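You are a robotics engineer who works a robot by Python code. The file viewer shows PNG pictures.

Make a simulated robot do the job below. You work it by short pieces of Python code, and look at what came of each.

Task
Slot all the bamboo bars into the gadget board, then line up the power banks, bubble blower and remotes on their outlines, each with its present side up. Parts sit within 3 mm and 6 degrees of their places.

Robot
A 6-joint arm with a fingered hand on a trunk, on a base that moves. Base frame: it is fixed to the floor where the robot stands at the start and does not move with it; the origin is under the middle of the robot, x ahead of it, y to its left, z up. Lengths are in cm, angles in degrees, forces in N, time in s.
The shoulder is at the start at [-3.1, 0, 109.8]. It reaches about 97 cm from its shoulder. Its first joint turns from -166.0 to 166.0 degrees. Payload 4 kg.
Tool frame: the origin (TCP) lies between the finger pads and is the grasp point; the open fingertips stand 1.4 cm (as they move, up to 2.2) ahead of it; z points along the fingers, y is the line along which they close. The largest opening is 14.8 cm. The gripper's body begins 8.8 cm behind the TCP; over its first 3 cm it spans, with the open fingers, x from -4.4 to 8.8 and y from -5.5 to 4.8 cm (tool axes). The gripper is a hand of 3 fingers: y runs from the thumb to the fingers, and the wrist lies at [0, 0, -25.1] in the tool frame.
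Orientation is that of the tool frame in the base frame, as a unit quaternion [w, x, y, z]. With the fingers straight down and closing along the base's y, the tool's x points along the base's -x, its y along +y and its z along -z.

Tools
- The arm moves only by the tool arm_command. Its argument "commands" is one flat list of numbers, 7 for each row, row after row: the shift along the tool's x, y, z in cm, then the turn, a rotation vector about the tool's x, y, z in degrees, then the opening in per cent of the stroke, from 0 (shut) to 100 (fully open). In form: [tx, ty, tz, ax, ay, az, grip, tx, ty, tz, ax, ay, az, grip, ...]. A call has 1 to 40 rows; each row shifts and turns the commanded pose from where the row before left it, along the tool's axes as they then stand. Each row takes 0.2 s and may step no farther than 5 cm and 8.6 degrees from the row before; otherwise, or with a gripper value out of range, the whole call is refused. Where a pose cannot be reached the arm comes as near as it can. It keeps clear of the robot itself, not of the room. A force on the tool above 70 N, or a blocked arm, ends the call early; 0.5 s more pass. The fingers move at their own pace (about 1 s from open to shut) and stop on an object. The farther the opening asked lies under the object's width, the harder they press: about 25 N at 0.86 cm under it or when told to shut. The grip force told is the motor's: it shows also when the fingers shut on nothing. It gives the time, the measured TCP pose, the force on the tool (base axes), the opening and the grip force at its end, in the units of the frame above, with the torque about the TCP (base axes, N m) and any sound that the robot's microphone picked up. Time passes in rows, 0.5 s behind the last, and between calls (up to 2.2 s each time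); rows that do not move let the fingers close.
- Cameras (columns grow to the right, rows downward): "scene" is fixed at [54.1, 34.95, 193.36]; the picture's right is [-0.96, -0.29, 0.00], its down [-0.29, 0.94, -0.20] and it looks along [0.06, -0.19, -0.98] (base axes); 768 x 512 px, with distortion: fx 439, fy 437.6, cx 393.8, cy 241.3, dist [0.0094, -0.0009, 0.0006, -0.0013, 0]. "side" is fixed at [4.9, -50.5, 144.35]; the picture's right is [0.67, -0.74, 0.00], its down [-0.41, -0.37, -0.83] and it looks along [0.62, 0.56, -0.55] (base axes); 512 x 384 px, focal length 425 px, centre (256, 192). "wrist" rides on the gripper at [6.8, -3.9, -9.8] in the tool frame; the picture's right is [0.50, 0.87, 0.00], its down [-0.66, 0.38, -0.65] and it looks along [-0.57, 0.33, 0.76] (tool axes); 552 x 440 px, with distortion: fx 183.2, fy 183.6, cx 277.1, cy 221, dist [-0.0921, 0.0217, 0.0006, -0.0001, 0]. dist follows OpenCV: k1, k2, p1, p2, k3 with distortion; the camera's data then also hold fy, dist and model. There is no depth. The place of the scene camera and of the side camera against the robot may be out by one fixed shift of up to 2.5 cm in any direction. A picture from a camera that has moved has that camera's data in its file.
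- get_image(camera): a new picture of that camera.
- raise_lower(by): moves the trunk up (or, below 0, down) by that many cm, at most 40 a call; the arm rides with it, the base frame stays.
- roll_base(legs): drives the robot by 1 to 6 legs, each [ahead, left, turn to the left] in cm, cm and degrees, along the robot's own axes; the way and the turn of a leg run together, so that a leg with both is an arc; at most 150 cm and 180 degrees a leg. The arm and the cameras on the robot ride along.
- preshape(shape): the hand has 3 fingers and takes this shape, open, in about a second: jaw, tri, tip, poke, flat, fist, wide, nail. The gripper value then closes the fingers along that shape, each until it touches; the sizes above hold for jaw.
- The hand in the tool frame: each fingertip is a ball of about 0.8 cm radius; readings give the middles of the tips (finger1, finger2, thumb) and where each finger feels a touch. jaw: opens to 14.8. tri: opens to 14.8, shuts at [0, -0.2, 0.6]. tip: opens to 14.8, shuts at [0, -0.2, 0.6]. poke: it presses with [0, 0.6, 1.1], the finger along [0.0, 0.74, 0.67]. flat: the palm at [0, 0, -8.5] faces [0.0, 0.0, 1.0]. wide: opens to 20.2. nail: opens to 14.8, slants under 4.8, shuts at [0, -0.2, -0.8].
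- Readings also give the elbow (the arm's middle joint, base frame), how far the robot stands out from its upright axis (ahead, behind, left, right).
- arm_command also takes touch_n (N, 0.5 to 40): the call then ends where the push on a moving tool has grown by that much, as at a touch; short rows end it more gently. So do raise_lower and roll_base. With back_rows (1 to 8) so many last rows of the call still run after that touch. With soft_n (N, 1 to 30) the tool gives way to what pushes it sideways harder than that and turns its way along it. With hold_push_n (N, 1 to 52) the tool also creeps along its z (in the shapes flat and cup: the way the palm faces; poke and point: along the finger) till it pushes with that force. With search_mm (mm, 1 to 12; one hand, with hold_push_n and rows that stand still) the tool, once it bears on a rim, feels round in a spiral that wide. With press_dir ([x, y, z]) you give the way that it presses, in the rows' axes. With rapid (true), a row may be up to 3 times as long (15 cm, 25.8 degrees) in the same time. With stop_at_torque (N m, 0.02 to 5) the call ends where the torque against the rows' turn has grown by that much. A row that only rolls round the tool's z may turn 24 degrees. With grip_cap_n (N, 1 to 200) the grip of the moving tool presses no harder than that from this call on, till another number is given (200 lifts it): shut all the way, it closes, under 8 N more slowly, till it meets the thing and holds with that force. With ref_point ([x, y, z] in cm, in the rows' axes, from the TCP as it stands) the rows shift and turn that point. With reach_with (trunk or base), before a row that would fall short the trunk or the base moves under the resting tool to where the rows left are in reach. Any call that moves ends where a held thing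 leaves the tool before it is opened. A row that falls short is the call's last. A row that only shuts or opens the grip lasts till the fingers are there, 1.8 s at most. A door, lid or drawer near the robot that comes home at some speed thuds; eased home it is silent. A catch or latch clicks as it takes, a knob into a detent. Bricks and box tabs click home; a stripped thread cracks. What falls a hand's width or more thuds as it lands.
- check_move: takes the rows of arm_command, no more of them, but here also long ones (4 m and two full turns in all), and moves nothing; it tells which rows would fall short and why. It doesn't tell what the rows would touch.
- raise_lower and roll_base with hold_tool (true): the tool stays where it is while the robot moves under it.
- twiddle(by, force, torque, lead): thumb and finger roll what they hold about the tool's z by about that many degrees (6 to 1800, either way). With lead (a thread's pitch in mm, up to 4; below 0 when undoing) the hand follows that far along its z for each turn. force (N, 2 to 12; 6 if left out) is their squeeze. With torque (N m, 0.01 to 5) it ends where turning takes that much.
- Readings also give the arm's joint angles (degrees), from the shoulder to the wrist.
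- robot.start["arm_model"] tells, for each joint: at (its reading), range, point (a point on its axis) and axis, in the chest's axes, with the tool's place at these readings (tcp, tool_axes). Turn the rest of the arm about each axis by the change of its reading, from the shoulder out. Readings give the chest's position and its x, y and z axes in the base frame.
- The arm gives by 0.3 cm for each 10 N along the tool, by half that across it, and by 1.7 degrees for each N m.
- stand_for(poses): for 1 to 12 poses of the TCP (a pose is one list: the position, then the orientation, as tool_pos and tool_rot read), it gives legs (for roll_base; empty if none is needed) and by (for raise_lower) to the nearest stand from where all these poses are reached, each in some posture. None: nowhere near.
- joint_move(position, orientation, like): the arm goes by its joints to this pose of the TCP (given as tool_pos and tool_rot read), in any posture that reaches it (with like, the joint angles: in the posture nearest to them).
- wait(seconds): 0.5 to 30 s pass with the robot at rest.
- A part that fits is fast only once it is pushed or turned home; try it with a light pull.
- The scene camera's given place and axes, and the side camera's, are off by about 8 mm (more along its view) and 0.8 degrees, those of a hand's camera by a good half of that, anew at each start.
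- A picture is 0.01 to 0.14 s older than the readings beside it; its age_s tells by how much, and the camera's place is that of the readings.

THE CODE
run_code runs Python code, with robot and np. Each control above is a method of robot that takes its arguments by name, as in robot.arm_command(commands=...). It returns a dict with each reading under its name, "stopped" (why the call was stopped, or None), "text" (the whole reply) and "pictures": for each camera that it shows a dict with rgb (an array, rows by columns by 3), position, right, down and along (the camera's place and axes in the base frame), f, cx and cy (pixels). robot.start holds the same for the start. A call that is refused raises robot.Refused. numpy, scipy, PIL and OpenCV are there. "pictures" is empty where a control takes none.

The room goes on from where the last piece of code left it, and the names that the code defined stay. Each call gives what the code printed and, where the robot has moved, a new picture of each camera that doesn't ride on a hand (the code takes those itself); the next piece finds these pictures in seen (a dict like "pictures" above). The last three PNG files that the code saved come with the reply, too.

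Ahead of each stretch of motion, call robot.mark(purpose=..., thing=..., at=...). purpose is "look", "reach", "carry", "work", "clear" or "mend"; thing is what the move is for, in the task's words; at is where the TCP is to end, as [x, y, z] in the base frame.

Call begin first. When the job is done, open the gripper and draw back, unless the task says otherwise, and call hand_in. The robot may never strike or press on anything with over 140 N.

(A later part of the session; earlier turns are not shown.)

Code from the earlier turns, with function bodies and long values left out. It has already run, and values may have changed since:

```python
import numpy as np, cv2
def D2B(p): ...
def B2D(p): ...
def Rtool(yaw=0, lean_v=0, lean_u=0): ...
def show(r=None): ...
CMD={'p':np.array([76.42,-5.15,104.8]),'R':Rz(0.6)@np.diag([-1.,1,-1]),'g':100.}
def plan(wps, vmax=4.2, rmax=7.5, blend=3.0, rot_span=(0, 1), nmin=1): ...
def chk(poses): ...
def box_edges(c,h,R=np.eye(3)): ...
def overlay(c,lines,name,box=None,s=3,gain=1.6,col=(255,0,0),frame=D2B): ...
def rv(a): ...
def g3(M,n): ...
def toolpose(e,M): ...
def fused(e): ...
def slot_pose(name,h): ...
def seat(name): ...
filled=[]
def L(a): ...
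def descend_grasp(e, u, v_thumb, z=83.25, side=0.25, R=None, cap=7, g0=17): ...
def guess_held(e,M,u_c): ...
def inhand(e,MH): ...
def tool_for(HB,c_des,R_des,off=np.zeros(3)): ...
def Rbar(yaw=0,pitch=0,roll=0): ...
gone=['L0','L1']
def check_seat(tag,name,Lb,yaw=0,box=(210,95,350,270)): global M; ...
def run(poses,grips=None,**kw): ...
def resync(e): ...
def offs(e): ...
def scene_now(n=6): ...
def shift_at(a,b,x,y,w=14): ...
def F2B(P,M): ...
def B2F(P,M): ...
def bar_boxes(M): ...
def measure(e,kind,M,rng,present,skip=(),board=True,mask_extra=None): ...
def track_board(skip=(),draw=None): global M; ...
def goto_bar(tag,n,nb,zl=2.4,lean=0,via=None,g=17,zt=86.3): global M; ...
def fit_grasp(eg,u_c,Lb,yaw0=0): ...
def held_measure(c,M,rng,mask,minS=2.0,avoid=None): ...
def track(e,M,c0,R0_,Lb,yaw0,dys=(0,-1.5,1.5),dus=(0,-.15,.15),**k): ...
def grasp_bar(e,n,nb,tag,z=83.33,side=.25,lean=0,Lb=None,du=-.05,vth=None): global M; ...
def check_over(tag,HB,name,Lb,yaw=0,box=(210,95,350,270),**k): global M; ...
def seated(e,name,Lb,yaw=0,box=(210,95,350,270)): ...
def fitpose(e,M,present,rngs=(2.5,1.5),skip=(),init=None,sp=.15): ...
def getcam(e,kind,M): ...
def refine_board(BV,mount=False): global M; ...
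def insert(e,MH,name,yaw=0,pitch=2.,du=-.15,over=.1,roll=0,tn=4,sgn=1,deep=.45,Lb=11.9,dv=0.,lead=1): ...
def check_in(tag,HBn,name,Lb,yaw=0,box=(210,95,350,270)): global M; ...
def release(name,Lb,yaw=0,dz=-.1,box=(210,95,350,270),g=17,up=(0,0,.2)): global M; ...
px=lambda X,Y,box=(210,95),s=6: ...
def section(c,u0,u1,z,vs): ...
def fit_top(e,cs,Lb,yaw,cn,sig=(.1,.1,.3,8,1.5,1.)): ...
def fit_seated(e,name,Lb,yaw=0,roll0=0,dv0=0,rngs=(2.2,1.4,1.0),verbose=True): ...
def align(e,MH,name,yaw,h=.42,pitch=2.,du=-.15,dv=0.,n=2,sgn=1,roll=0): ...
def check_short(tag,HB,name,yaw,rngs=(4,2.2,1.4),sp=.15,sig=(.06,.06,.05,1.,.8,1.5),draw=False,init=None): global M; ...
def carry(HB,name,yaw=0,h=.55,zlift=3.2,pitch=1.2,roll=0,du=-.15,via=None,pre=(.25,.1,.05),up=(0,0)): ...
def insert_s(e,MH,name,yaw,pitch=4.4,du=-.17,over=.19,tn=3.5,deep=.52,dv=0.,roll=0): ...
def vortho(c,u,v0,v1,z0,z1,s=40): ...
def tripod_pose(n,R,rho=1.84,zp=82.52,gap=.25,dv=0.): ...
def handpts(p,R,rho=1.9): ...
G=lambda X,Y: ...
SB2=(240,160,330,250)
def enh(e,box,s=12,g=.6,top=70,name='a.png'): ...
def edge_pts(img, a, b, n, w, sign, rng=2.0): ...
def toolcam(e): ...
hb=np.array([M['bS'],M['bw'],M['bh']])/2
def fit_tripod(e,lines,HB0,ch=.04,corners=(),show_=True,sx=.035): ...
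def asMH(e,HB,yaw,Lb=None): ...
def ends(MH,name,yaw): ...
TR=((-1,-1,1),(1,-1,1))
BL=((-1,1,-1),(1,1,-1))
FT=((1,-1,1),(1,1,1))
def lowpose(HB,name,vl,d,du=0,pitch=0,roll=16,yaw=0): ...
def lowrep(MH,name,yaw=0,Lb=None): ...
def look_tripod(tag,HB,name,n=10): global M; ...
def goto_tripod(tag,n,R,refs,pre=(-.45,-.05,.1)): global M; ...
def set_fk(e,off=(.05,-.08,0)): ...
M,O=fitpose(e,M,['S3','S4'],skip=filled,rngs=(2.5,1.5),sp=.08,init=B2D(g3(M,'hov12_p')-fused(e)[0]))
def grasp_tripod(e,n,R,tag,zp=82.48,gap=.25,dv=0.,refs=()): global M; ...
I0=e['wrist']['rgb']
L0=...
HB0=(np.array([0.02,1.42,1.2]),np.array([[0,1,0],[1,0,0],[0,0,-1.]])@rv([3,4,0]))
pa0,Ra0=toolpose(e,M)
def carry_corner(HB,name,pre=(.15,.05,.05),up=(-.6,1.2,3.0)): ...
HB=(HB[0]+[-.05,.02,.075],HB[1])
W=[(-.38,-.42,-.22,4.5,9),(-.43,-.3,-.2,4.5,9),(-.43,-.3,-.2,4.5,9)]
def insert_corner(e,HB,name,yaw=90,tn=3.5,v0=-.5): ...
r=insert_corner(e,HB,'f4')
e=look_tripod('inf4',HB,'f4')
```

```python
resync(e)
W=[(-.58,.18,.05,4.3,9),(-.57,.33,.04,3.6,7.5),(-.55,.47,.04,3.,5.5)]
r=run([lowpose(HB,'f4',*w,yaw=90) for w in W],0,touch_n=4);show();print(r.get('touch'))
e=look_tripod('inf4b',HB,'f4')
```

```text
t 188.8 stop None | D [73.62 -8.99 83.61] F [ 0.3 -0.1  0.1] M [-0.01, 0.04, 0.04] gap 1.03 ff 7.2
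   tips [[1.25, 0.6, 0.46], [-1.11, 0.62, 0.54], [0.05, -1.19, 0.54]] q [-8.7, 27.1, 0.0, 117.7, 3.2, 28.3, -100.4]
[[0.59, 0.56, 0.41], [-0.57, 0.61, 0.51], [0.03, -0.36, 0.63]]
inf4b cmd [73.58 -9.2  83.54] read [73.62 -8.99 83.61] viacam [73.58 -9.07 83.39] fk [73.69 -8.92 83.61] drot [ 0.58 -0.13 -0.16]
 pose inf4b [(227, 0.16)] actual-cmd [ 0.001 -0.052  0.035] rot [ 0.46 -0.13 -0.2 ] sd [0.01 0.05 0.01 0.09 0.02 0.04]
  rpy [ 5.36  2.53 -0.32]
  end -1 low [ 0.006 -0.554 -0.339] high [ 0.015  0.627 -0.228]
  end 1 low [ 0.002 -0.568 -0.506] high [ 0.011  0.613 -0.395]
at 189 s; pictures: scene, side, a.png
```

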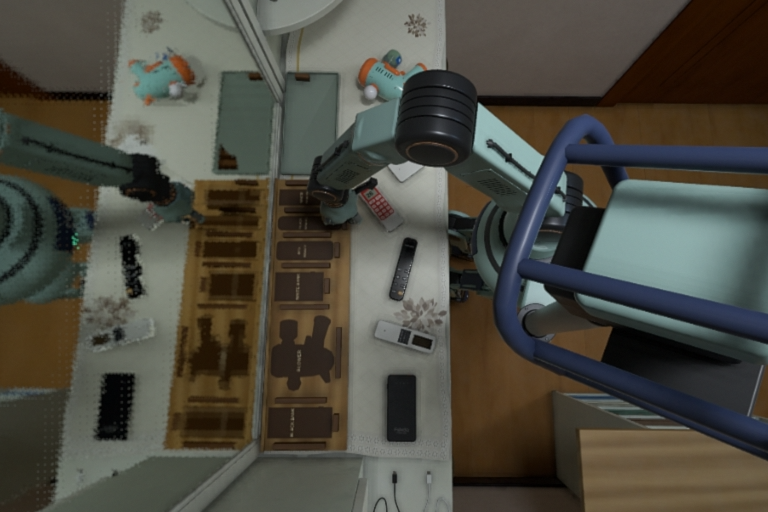

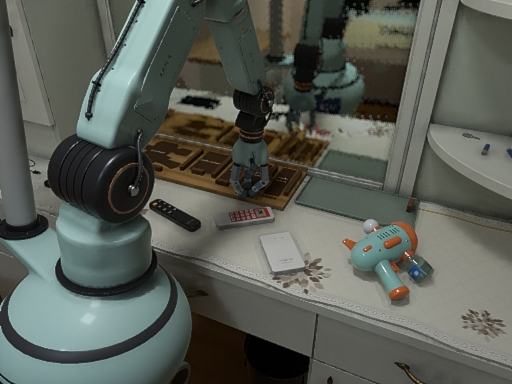

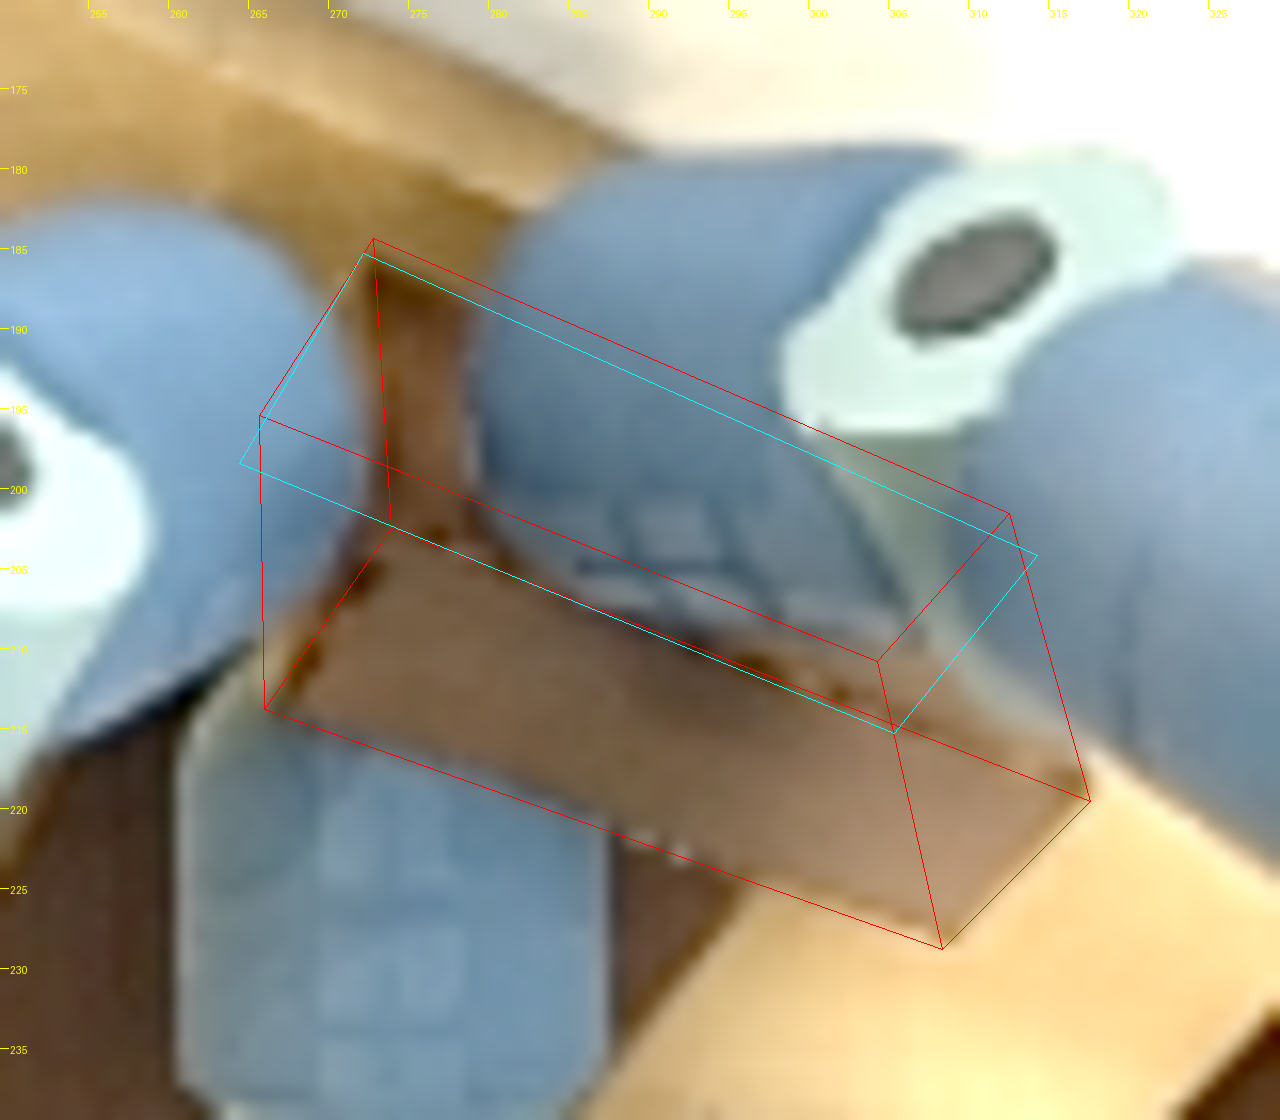

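```python
e,ok=release('f4',M['bS'],yaw=90,dz=0,box=SB2,g=14,up=(0,0,.12))
M2,O2=fit_seated(e,'f4',M['bS'],yaw=90);fit_seated(e,'f3',M['bS'],yaw=90);
```

```text
t 190.4 stop None | D [73.77 -9.03 83.78] F [-0.2 -0.3 -0.6] M [0.0, 0.0, 0.02] gap 2.02 ff 0.1
   tips [[1.52, 0.86, 0.39], [-1.55, 0.86, 0.62], [0.02, -1.83, 0.59]] q [-8.7, 26.9, 0.0, 117.8, 3.2, 28.5, -100.4]
relf482 cmd [73.58 -9.2  83.66] read [73.77 -9.03 83.78] viacam [73.61 -9.05 83.68] fk [73.61 -8.91 83.73] drot [ 0.58 -0.13 -0.16]
 pose relf482 [(240, 0.15)] actual-cmd [-0.056 -0.029  0.084] rot [ 0.48 -0.24 -0.17] sd [0.01 0.05 0.01 0.09 0.02 0.04]
  seated top edges {'H.1': (14, 0.18), 'H.3': (3, 0.81), 'H.7': (5, 0.37)}
f4 [(39, 0.18)] off [-0.031 -0.068  0.027] rpy [-0.71 -0.15  0.1 ] sd [0.05 1.79 0.04 0.83 0.07 0.5 ] [('H.1', 21), ('H.3', 6), ('H.7', 5), ('H.8', 3), ('H.11', 4)]
f3 [(15, 0.09)] off [ 0.    -0.018 -0.029] rpy [0.81 0.07 0.02] sd [0.07 2.22 0.08 0.92 0.08 0.58] [('H.1', 8), ('H.3', 3), ('H.8', 4)]
at 190 s; pictures: scene, side, a.png
```

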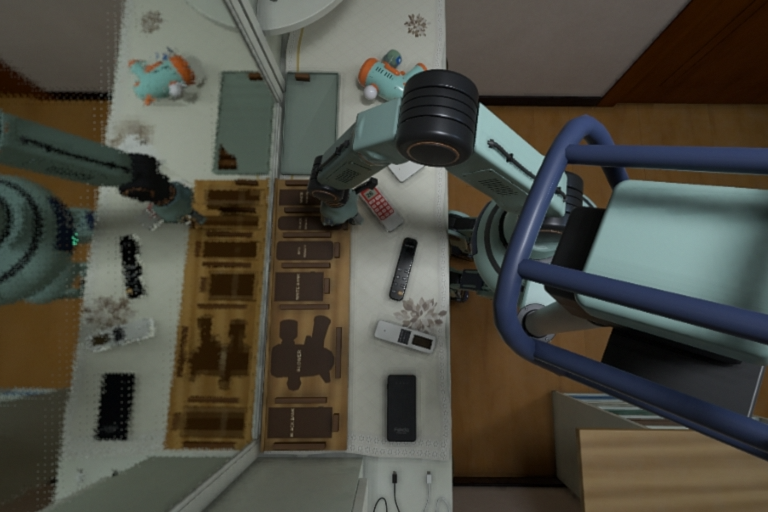

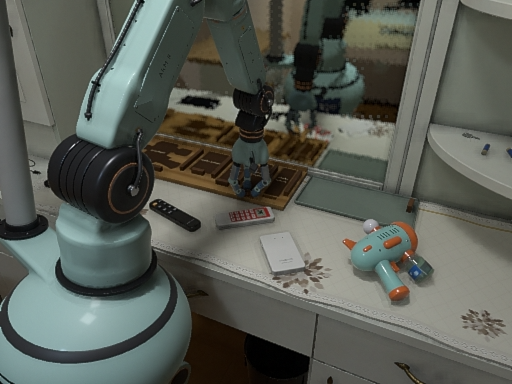

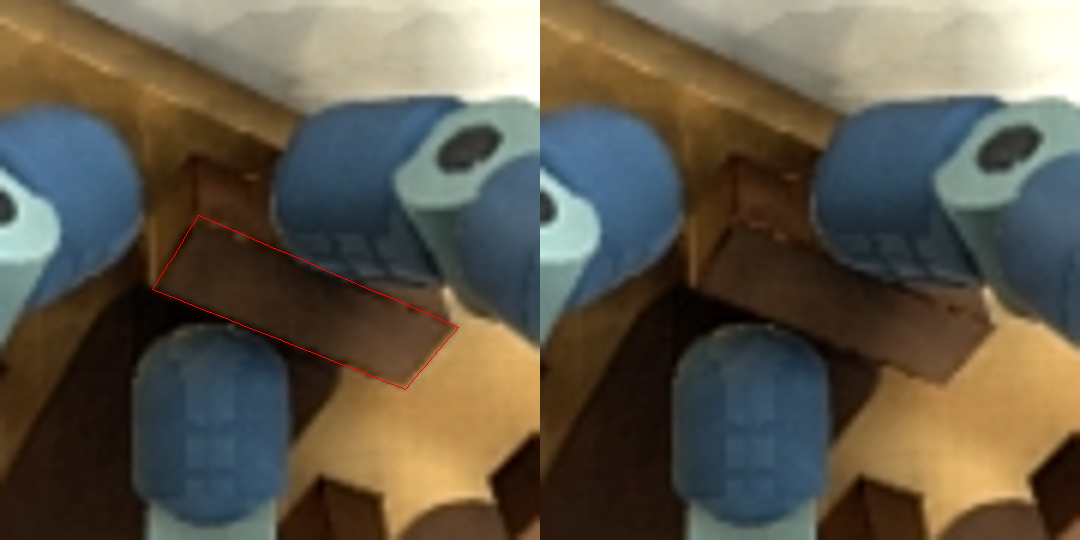

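```python
seat('f4');resync(e)
Rt=Rtool(yaw=-90,lean_v=-13,lean_u=7)
e=goto_tripod('hov13','S4',Rt,['S4'],pre=(-.6,-.15,.15))
set_fk(e,(.12,-.05,0));print(np.round(B2D(toolpose(e,M)[0]),2))
M,O=fitpose(e,M,['S4'],skip=filled,rngs=(2.5,1.5),sp=.08,init=B2D(g3(M,'hov13_p')-fused(e)[0]))
B=bar_boxes(M);overlay(getcam(e,'wrist',M),box_edges(*B['S4']),'a.png',(220,140,370,250),8,gain=3,frame=lambda P:F2B(P,M));print(np.round(B2D(toolpose(e,M)[0]),2),np.round(tripod_pose('S4',Rt)[0],2))
```

```text
19 every row is in reach
t 194.3 stop None | D [ 84.98 -48.12  85.29] F [-0.  -0.1 -1.1] M [0.01, 0.0, 0.02] gap 1.96 ff 0.1
   tips [[1.52, 0.86, 0.39], [-1.55, 0.86, 0.62], [0.02, -1.83, 0.59]] q [20.6, 49.0, 0.0, 68.9, -4.9, 40.5, -34.0]
 board [(279, 0.1)] Fx 0.290 Fy -0.024 dyaw 0.670 [0.019 0.016 0.046]
hov13 cmd [ 84.92 -48.59  85.24] read [ 84.98 -48.12  85.29] viacam [ 85.02 -48.12  85.16] fk [ 85.05 -48.09  85.21] drot [-0.15  0.11  0.3 ]
 pose hov13 [(17, 0.2)] actual-cmd [ 0.26   0.524 -0.144] rot [-0.05  0.08  0.21] sd [0.11 0.25 0.11 0.25 0.17 0.25]
[-0.34  0.47  2.11]
[ 85.15 -48.17  85.21]
 pose hov13 [(17, 0.17)] actual-cmd [ 0.25   0.53  -0.108] rot [0.03 0.09 0.21] sd [0.04 0.24 0.04 0.24 0.06 0.25]
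[ 85.17 -48.06  85.13] [ 85.52 -48.54  82.99]
at 194 s; pictures: scene, side, c.png, a.png
```

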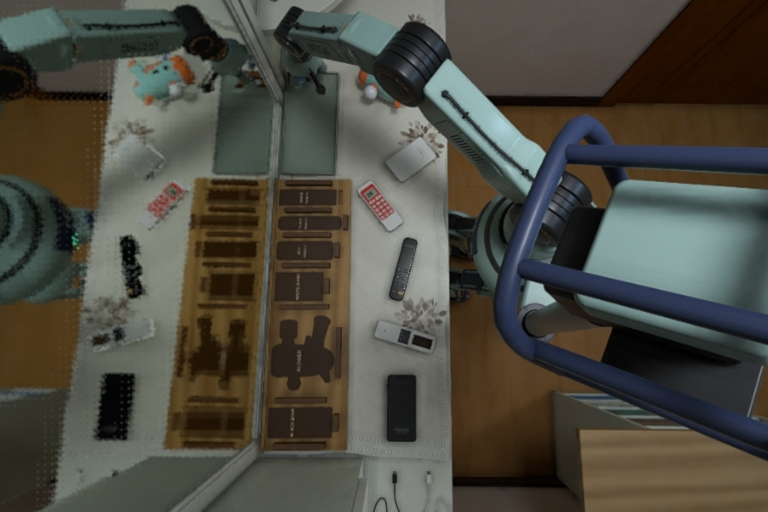

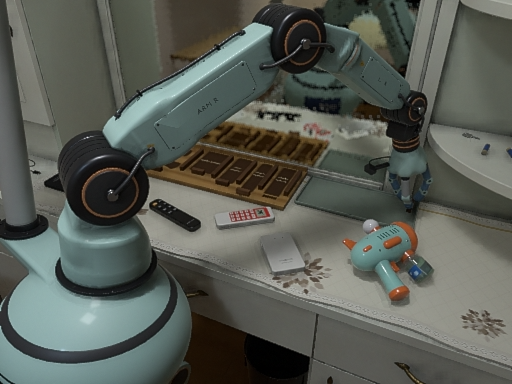

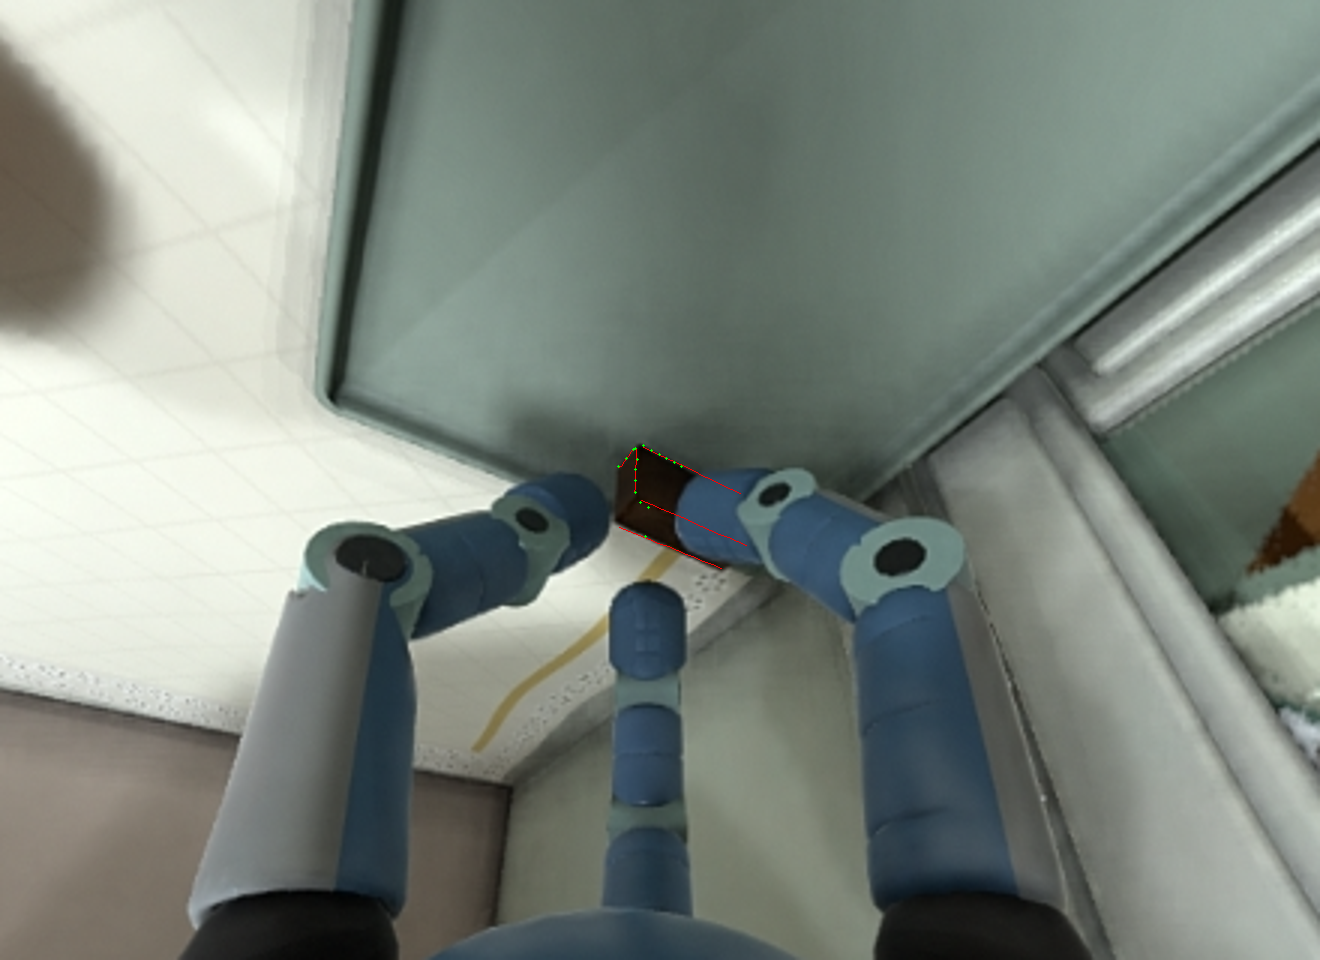

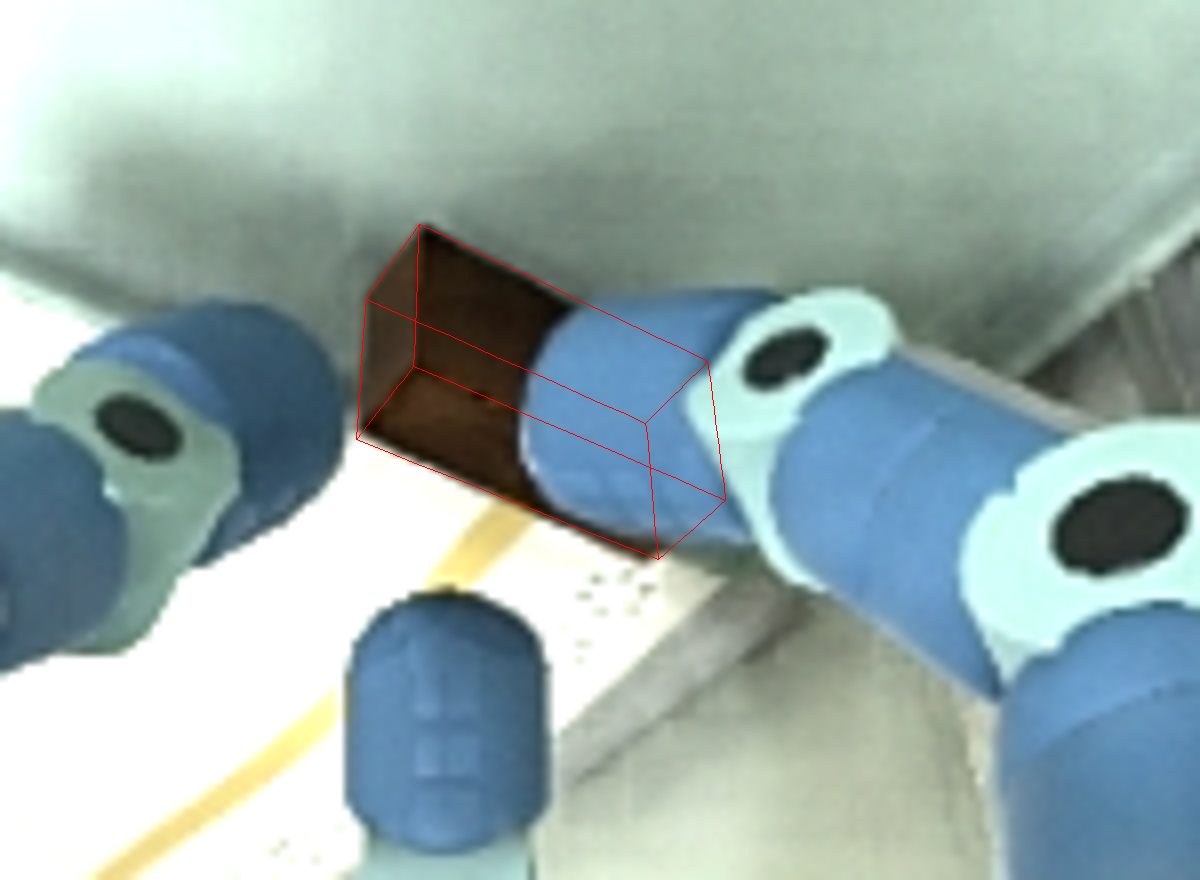

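```python
e=grasp_tripod(e,'S4',Rt,'g13',zp=82.45,gap=.25,dv=-.04)
```

```text
t 196.0 stop None | D [ 85.43 -48.83  83.05] F [ 0.4 -0.4  0. ] M [-0.03, 0.02, 0.0] gap 1.96 ff 0.1
   tips [[1.52, 0.86, 0.39], [-1.55, 0.86, 0.62], [0.02, -1.83, 0.59]] q [20.7, 52.0, 0.0, 66.6, -5.1, 39.8, -33.4]
t 197.5 stop None | D [ 85.43 -48.83  83.06] F [-1.  -0.5 -0.3] M [0.03, 0.01, 0.01] gap 1.12 ff 6.9
   tips [[1.21, 0.63, 0.41], [-1.12, 0.52, 0.53], [0.04, -0.89, 0.39]] q [20.7, 52.0, 0.0, 66.6, -5.1, 39.8, -33.4]
[[0.66, 0.48, 0.52], [-0.54, 0.52, 0.56], [0.09, -0.23, 0.44]]
g13 cmd [ 85.52 -48.58  82.92] read [ 85.43 -48.83  83.06] viacam [ 85.39 -48.72  83.  ] fk [ 85.4  -48.7   83.07] drot [-0.27  0.03 -0.19]
[[ 86.19 -47.7   82.41]
 [ 86.09 -50.    82.81]
 [ 84.67 -48.87  82.52]]
at 198 s; pictures: scene, side, a.png
```

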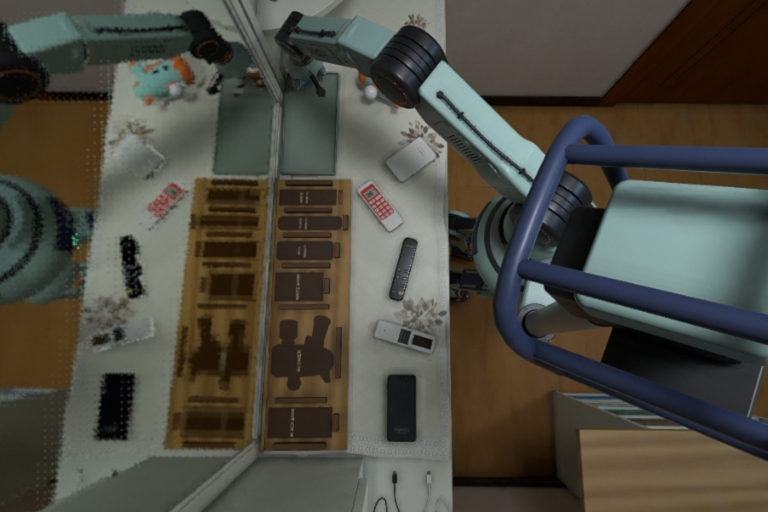

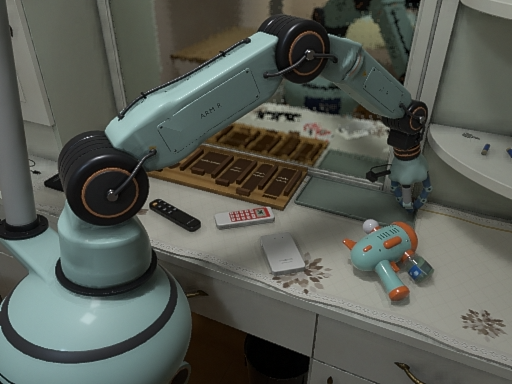

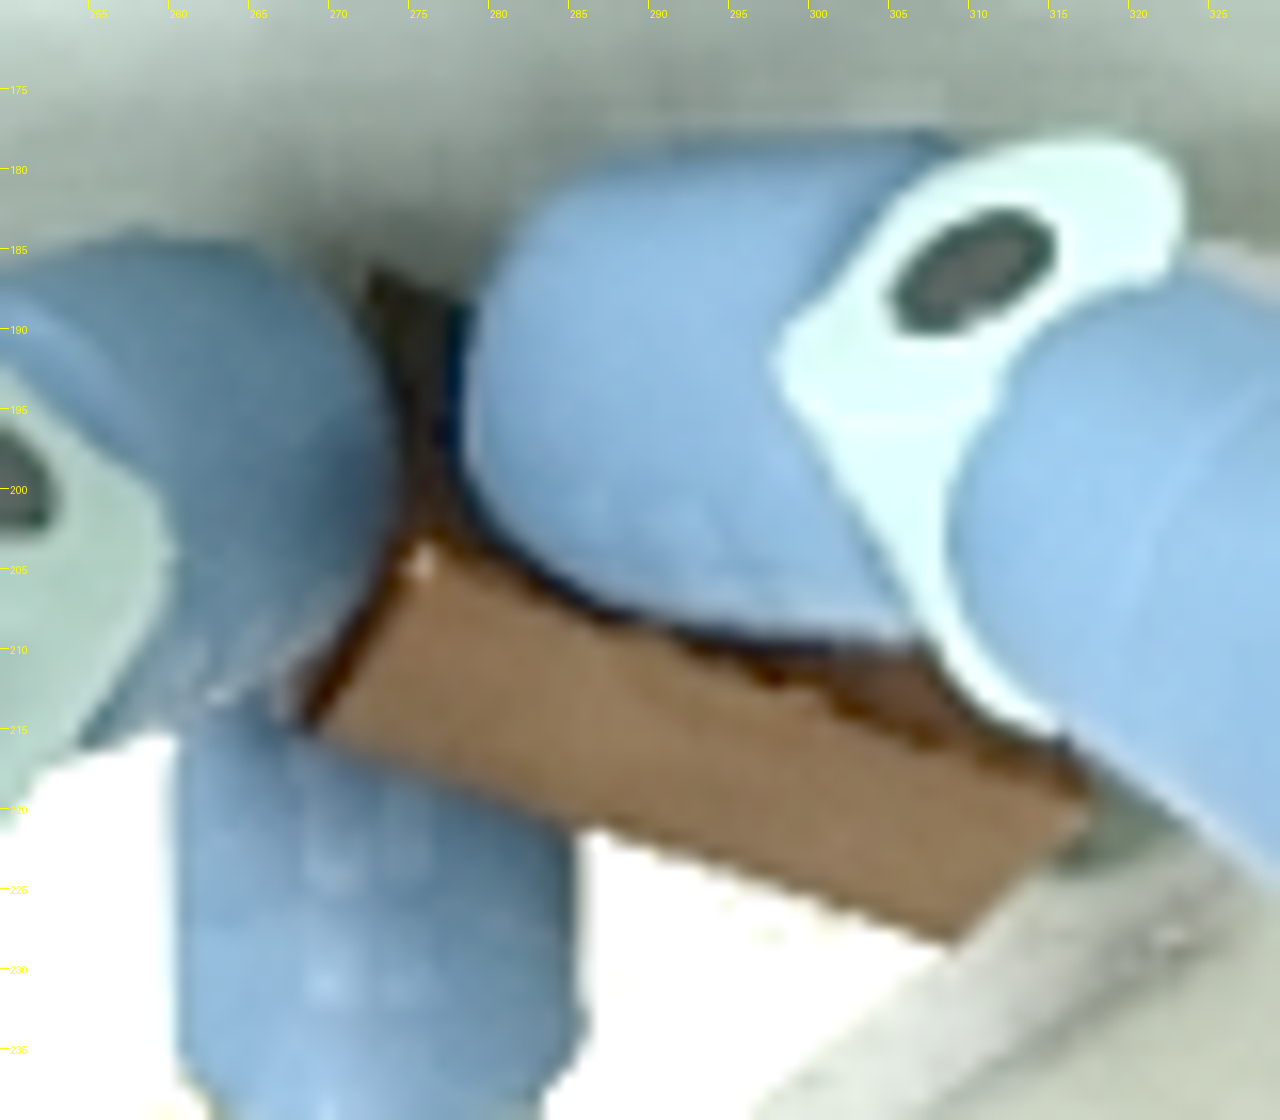

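```python
I0=e['wrist']['rgb']
L0=[TR+(np.r_[edge_pts(I0,(271,216.3),(283,220.3),8,(-1,0,1),-1),edge_pts(I0,(288,221.8),(306,227.8),8,(1,1,1),-1)],),BL+(edge_pts(I0,(273.8,186.3),(277,187.6),4,(1,1,1),1),),FT+(edge_pts(I0,(310.5,227.5),(314,224),4,(1,1,1),-1),)]
HB=fit_tripod(e,L0,(np.array([0.02,1.5,1.15]),np.array([[0,1,0],[1,0,0],[0,0,-1.]])@rv([5,6,0])));gone.append('S4')
HB=(HB[0]+[-.05,.02,.075],HB[1])
carry_corner(HB,'f5',pre=(.35,.15,.05),up=(-1.,2.,2.8))
e=look_tripod('overf5',HB,'f5',n=16)
```

```text
c [0.035 1.492 1.077] rot [ 2.53 10.16 -1.25] sd [0.03 0.05 0.04 1.59 1.58 1.5 ] bottom lateral sd 0.055 cost 5.1
18 every row is in reach
t 201.3 stop None | D [ 75.59 -16.31  84.73] F [-0.2 -0.4 -0.6] M [0.01, 0.04, 0.0] gap 1.02 ff 6.6
   tips [[1.21, 0.63, 0.41], [-1.12, 0.52, 0.53], [0.04, -0.89, 0.39]] q [0.3, 31.2, 0.0, 105.8, 5.2, 42.1, -111.8]
[[0.55, 0.58, 0.54], [-0.62, 0.5, 0.56], [0.04, -0.28, 0.49]]
overf5 cmd [ 75.64 -16.26  84.59] read [ 75.59 -16.31  84.73] viacam [ 75.55 -16.26  84.71] fk [ 75.55 -16.15  84.71] drot [ 0.03 -0.03  0.03]
 pose overf5 [(132, 0.11)] actual-cmd [-0.025 -0.066  0.069] rot [-0.04 -0.16 -0.31] sd [0.03 0.09 0.02 0.1  0.04 0.06]
  rpy [ 8.85  4.51 -0.68]
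  end -1 low [-0.118 -0.749  0.917] high [-0.097  0.422  1.099]
  end 1 low [-0.13  -0.771  0.619] high [-0.109  0.401  0.801]
at 201 s; pictures: scene, side, a.png
```

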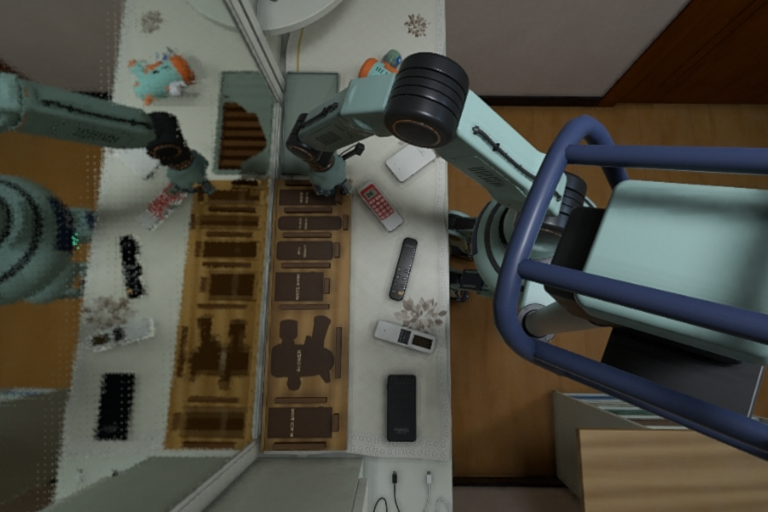

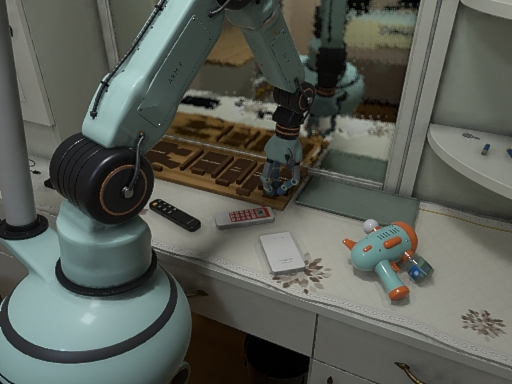

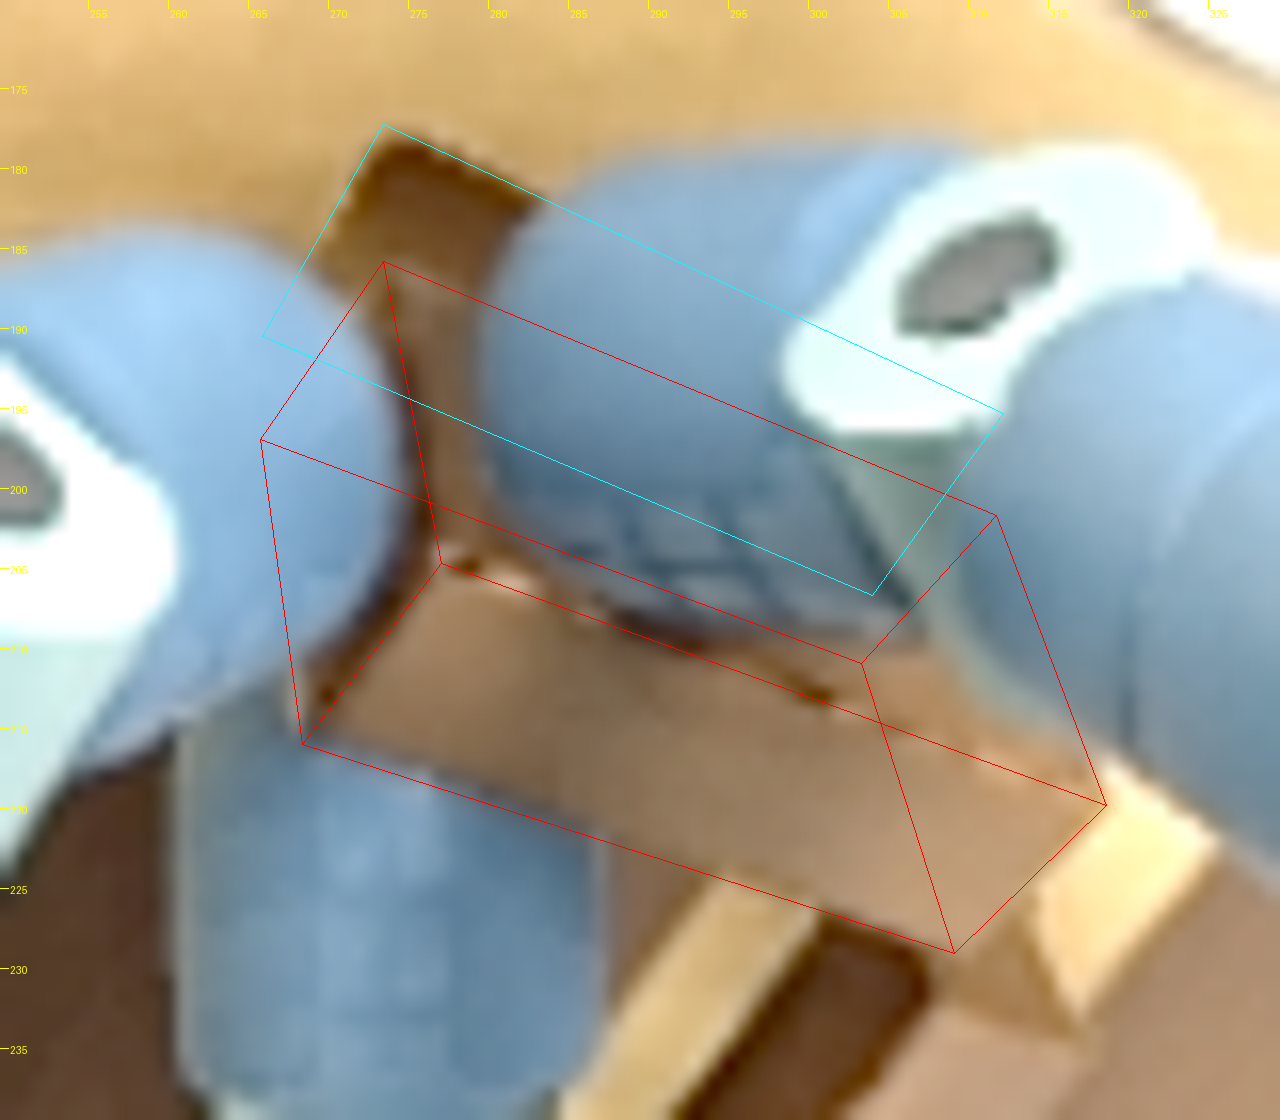

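```python
resync(e)
W=[(-.52,-.5,-.17,4.5,9),(-.44,-.3,-.2,4.5,9),(-.44,-.3,-.2,4.5,9)]
r=run([lowpose(HB,'f5',*w,yaw=90) for w in W],0,touch_n=3.5);show();print(r.get('touch'))
e=look_tripod('overf5b',HB,'f5')
```

```text
t 202.4 stop None | D [ 75.18 -16.35  84.34] F [0.5 1.2 0. ] M [0.02, -0.01, -0.01] gap 1.05 ff 6.7
   tips [[1.21, 0.63, 0.41], [-1.12, 0.52, 0.53], [0.03, -1.01, 0.4]] q [0.5, 31.5, 0.0, 106.4, 5.3, 41.2, -112.3]
[[0.51, 0.57, 0.48], [-0.61, 0.54, 0.5], [-0.04, -0.32, 0.52]]
overf5b cmd [ 75.31 -16.41  84.19] read [ 75.18 -16.35  84.34] viacam [ 75.21 -16.31  84.22] fk [ 75.24 -16.23  84.22] drot [-0.05 -0.17  0.26]
 pose overf5b [(136, 0.11)] actual-cmd [-0.042 -0.019  0.011] rot [-0.09 -0.17  0.19] sd [0.03 0.09 0.02 0.1  0.04 0.06]
  rpy [ 8.82  4.6  -0.18]
  end -1 low [-0.215 -0.405  0.46 ] high [-0.204  0.767  0.641]
  end 1 low [-0.227 -0.393  0.159] high [-0.216  0.779  0.34 ]
at 202 s; pictures: scene, side, a.png
```

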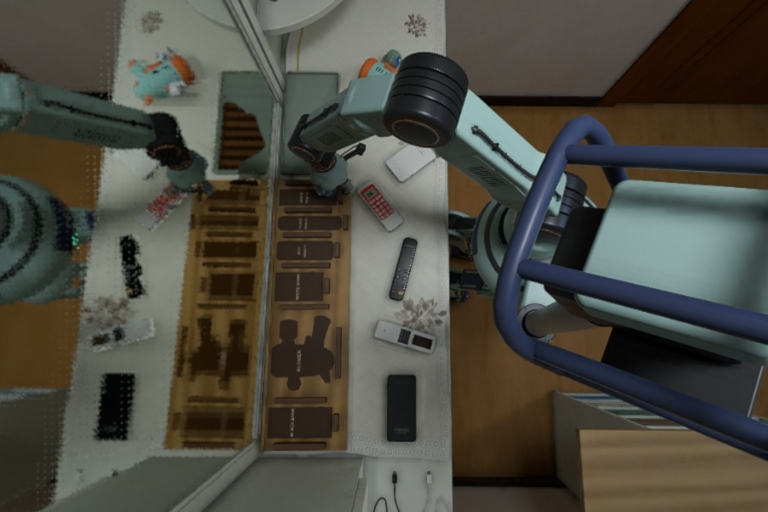

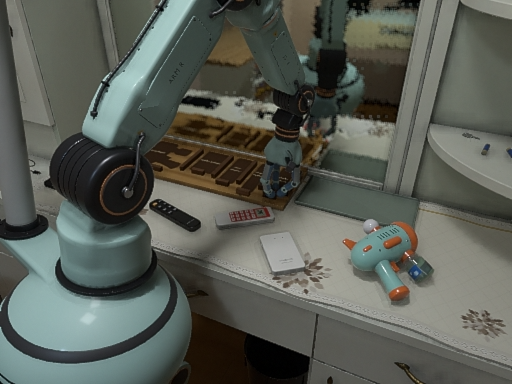

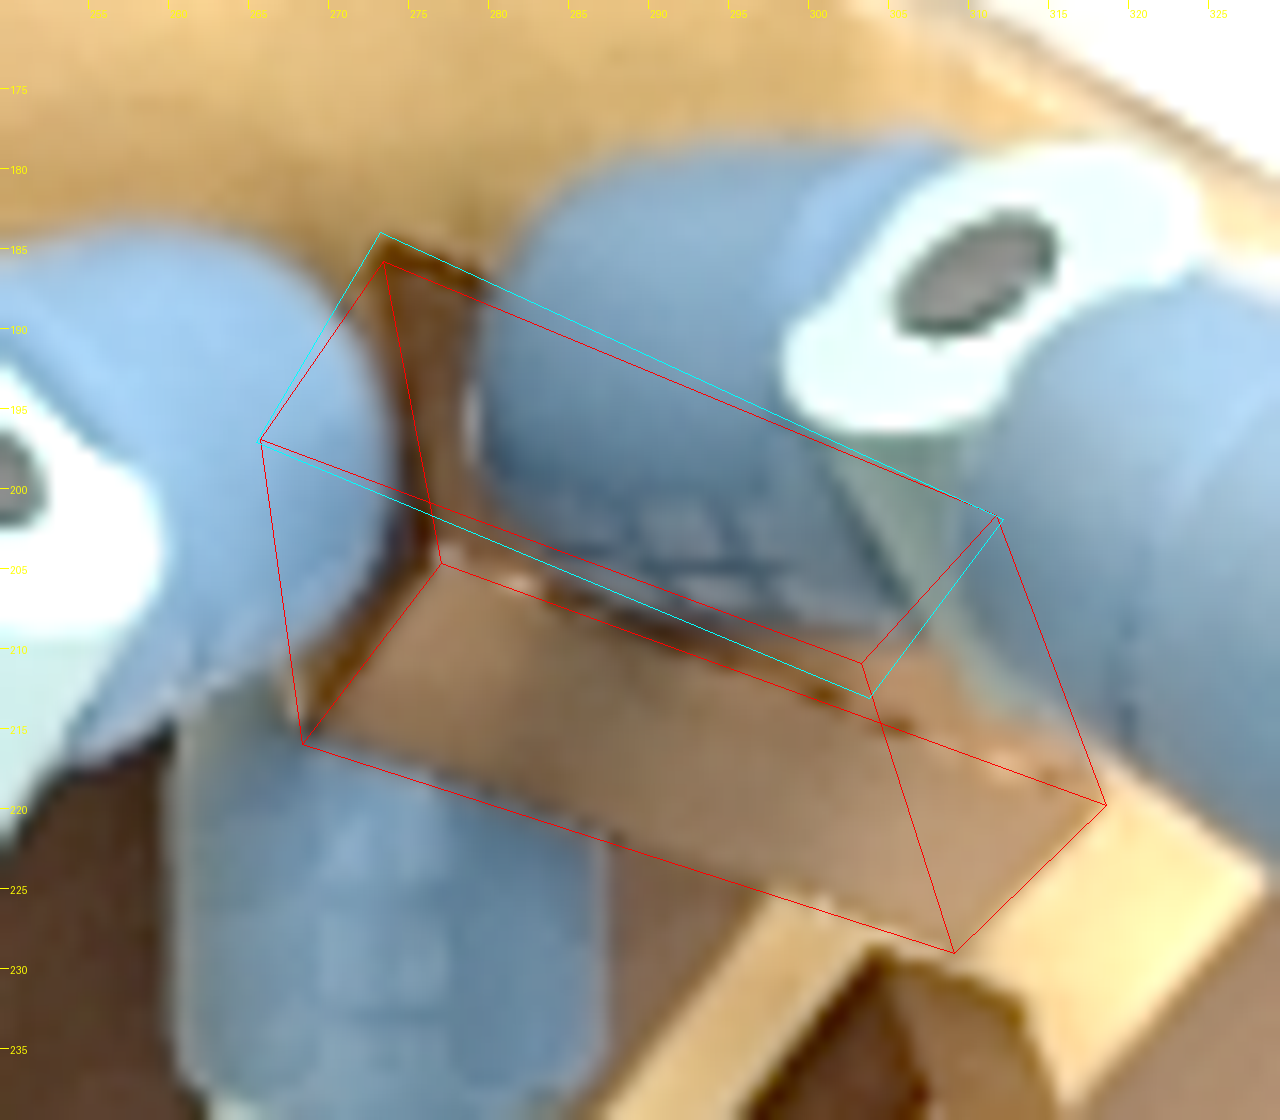

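```python
resync(e)
W=[(-.46,-.14,-.2,4.5,9),(-.48,-.03,-.17,4.5,9),(-.55,-.02,-.04,4.5,9),(-.595,0,.045,4.5,9),(-.595,.14,.045,4.3,8.8),(-.58,.3,.04,3.7,7.5),(-.555,.46,.04,3.,5.5)]
ps=[lowpose(HB,'f5',*w,yaw=90) for w in W]
robot.mark(purpose='carry',thing='bamboo bar',at=L(ps[-1][0]))
r=run(ps,0,touch_n=4);show();print(r.get('touch'))
e=look_tripod('inf5',HB,'f5')
```

```text
t 204.3 stop None | D [ 75.47 -16.28  83.42] F [-1.6  1.5  1.9] M [0.03, 0.02, 0.0] gap 1.0 ff 6.7
   tips [[1.21, 0.63, 0.41], [-1.12, 0.52, 0.53], [-0.04, -0.99, 0.49]] q [1.7, 31.6, 0.0, 108.4, 10.1, 37.0, -117.9]
[[0.57, 0.63, 0.52], [-0.61, 0.48, 0.57], [-0.19, -0.73, 0.93]]
inf5 cmd [ 75.3  -16.22  83.37] read [ 75.47 -16.28  83.42] viacam [ 75.41 -16.3   83.47] fk [ 75.38 -16.2   83.36] drot [0.05 0.32 0.01]
 pose inf5 [(144, 0.12)] actual-cmd [ 0.065 -0.113 -0.05 ] rot [ 0.08  0.22 -0.03] sd [0.03 0.09 0.03 0.1  0.04 0.05]
  rpy [ 5.72  2.91 -0.17]
  end -1 low [-0.069 -0.611 -0.413] high [-0.063  0.569 -0.295]
  end 1 low [-0.074 -0.612 -0.605] high [-0.068  0.568 -0.487]
at 204 s; pictures: scene, side, a.png
```

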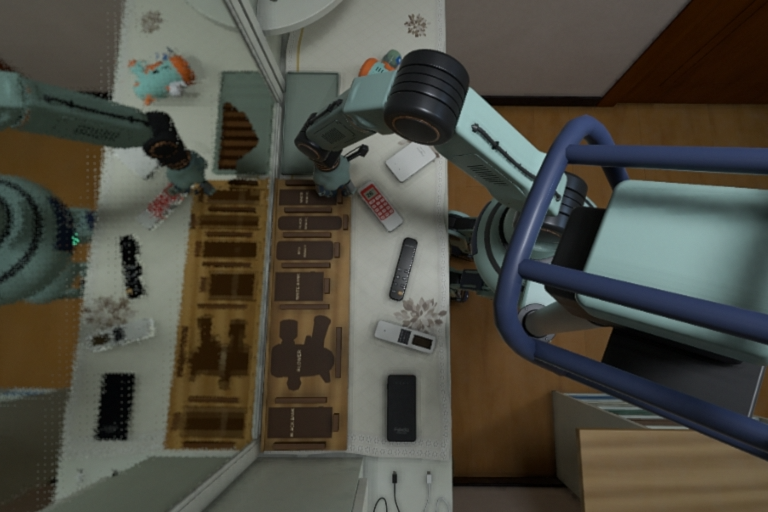

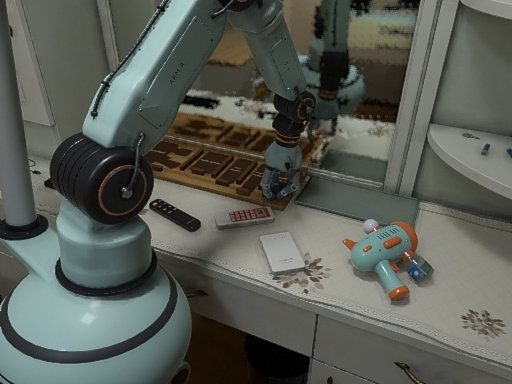

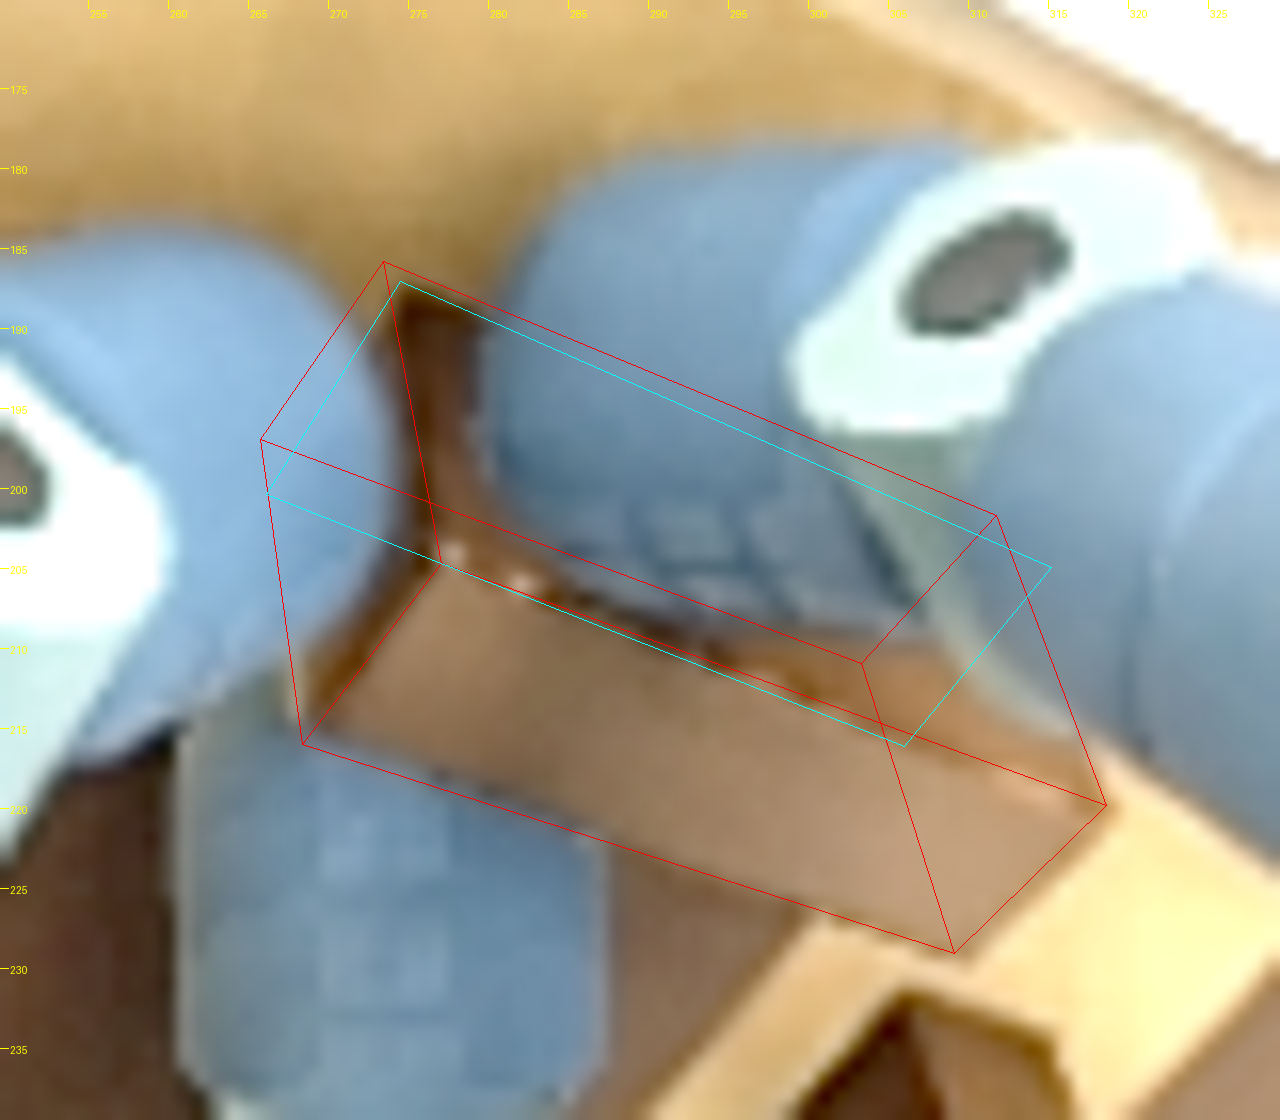

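```python
e,ok=release('f5',M['bS'],yaw=90,dz=.15,box=SB2,g=14,up=(0,0,.2))
M2,O2=fit_seated(e,'f5',M['bS'],yaw=90);fit_seated(e,'f4',M['bS'],yaw=90);
```

```text
t 206.1 stop None | D [ 75.29 -16.08  83.81] F [-0.3 -0.9  0.3] M [-0.02, 0.0, -0.02] gap 2.08 ff 0.1
   tips [[1.62, 0.89, 0.62], [-1.54, 0.93, 0.6], [0.02, -1.8, 0.62]] q [1.7, 31.0, 0.0, 108.7, 10.0, 37.3, -117.7]
relf588 cmd [ 75.3  -16.22  83.72] read [ 75.29 -16.08  83.81] viacam [ 75.29 -16.18  83.77] fk [ 75.28 -16.17  83.74] drot [0.05 0.32 0.01]
 pose relf588 [(154, 0.09)] actual-cmd [ 0.021 -0.005 -0.045] rot [0.02 0.19 0.01] sd [0.03 0.09 0.02 0.1  0.04 0.05]
  seated top edges {'H.1': (18, 0.74), 'H.3': (4, 0.28), 'H.7': (5, 0.12)}
f5 [(34, 0.31)] off [-0.041 -0.032  0.002] rpy [ 0.63 -0.63 -0.2 ] sd [0.06 2.1  0.05 0.83 0.07 0.49] [('H.1', 19), ('H.3', 4), ('H.7', 5), ('H.8', 3), ('H.11', 3)]
f4 [(0, 0)] off [0. 0. 0.] rpy [-0.  0. -0.] sd [0.1  6.   0.15 1.   0.15 0.6 ] []
at 206 s; pictures: scene, side, a.png
```

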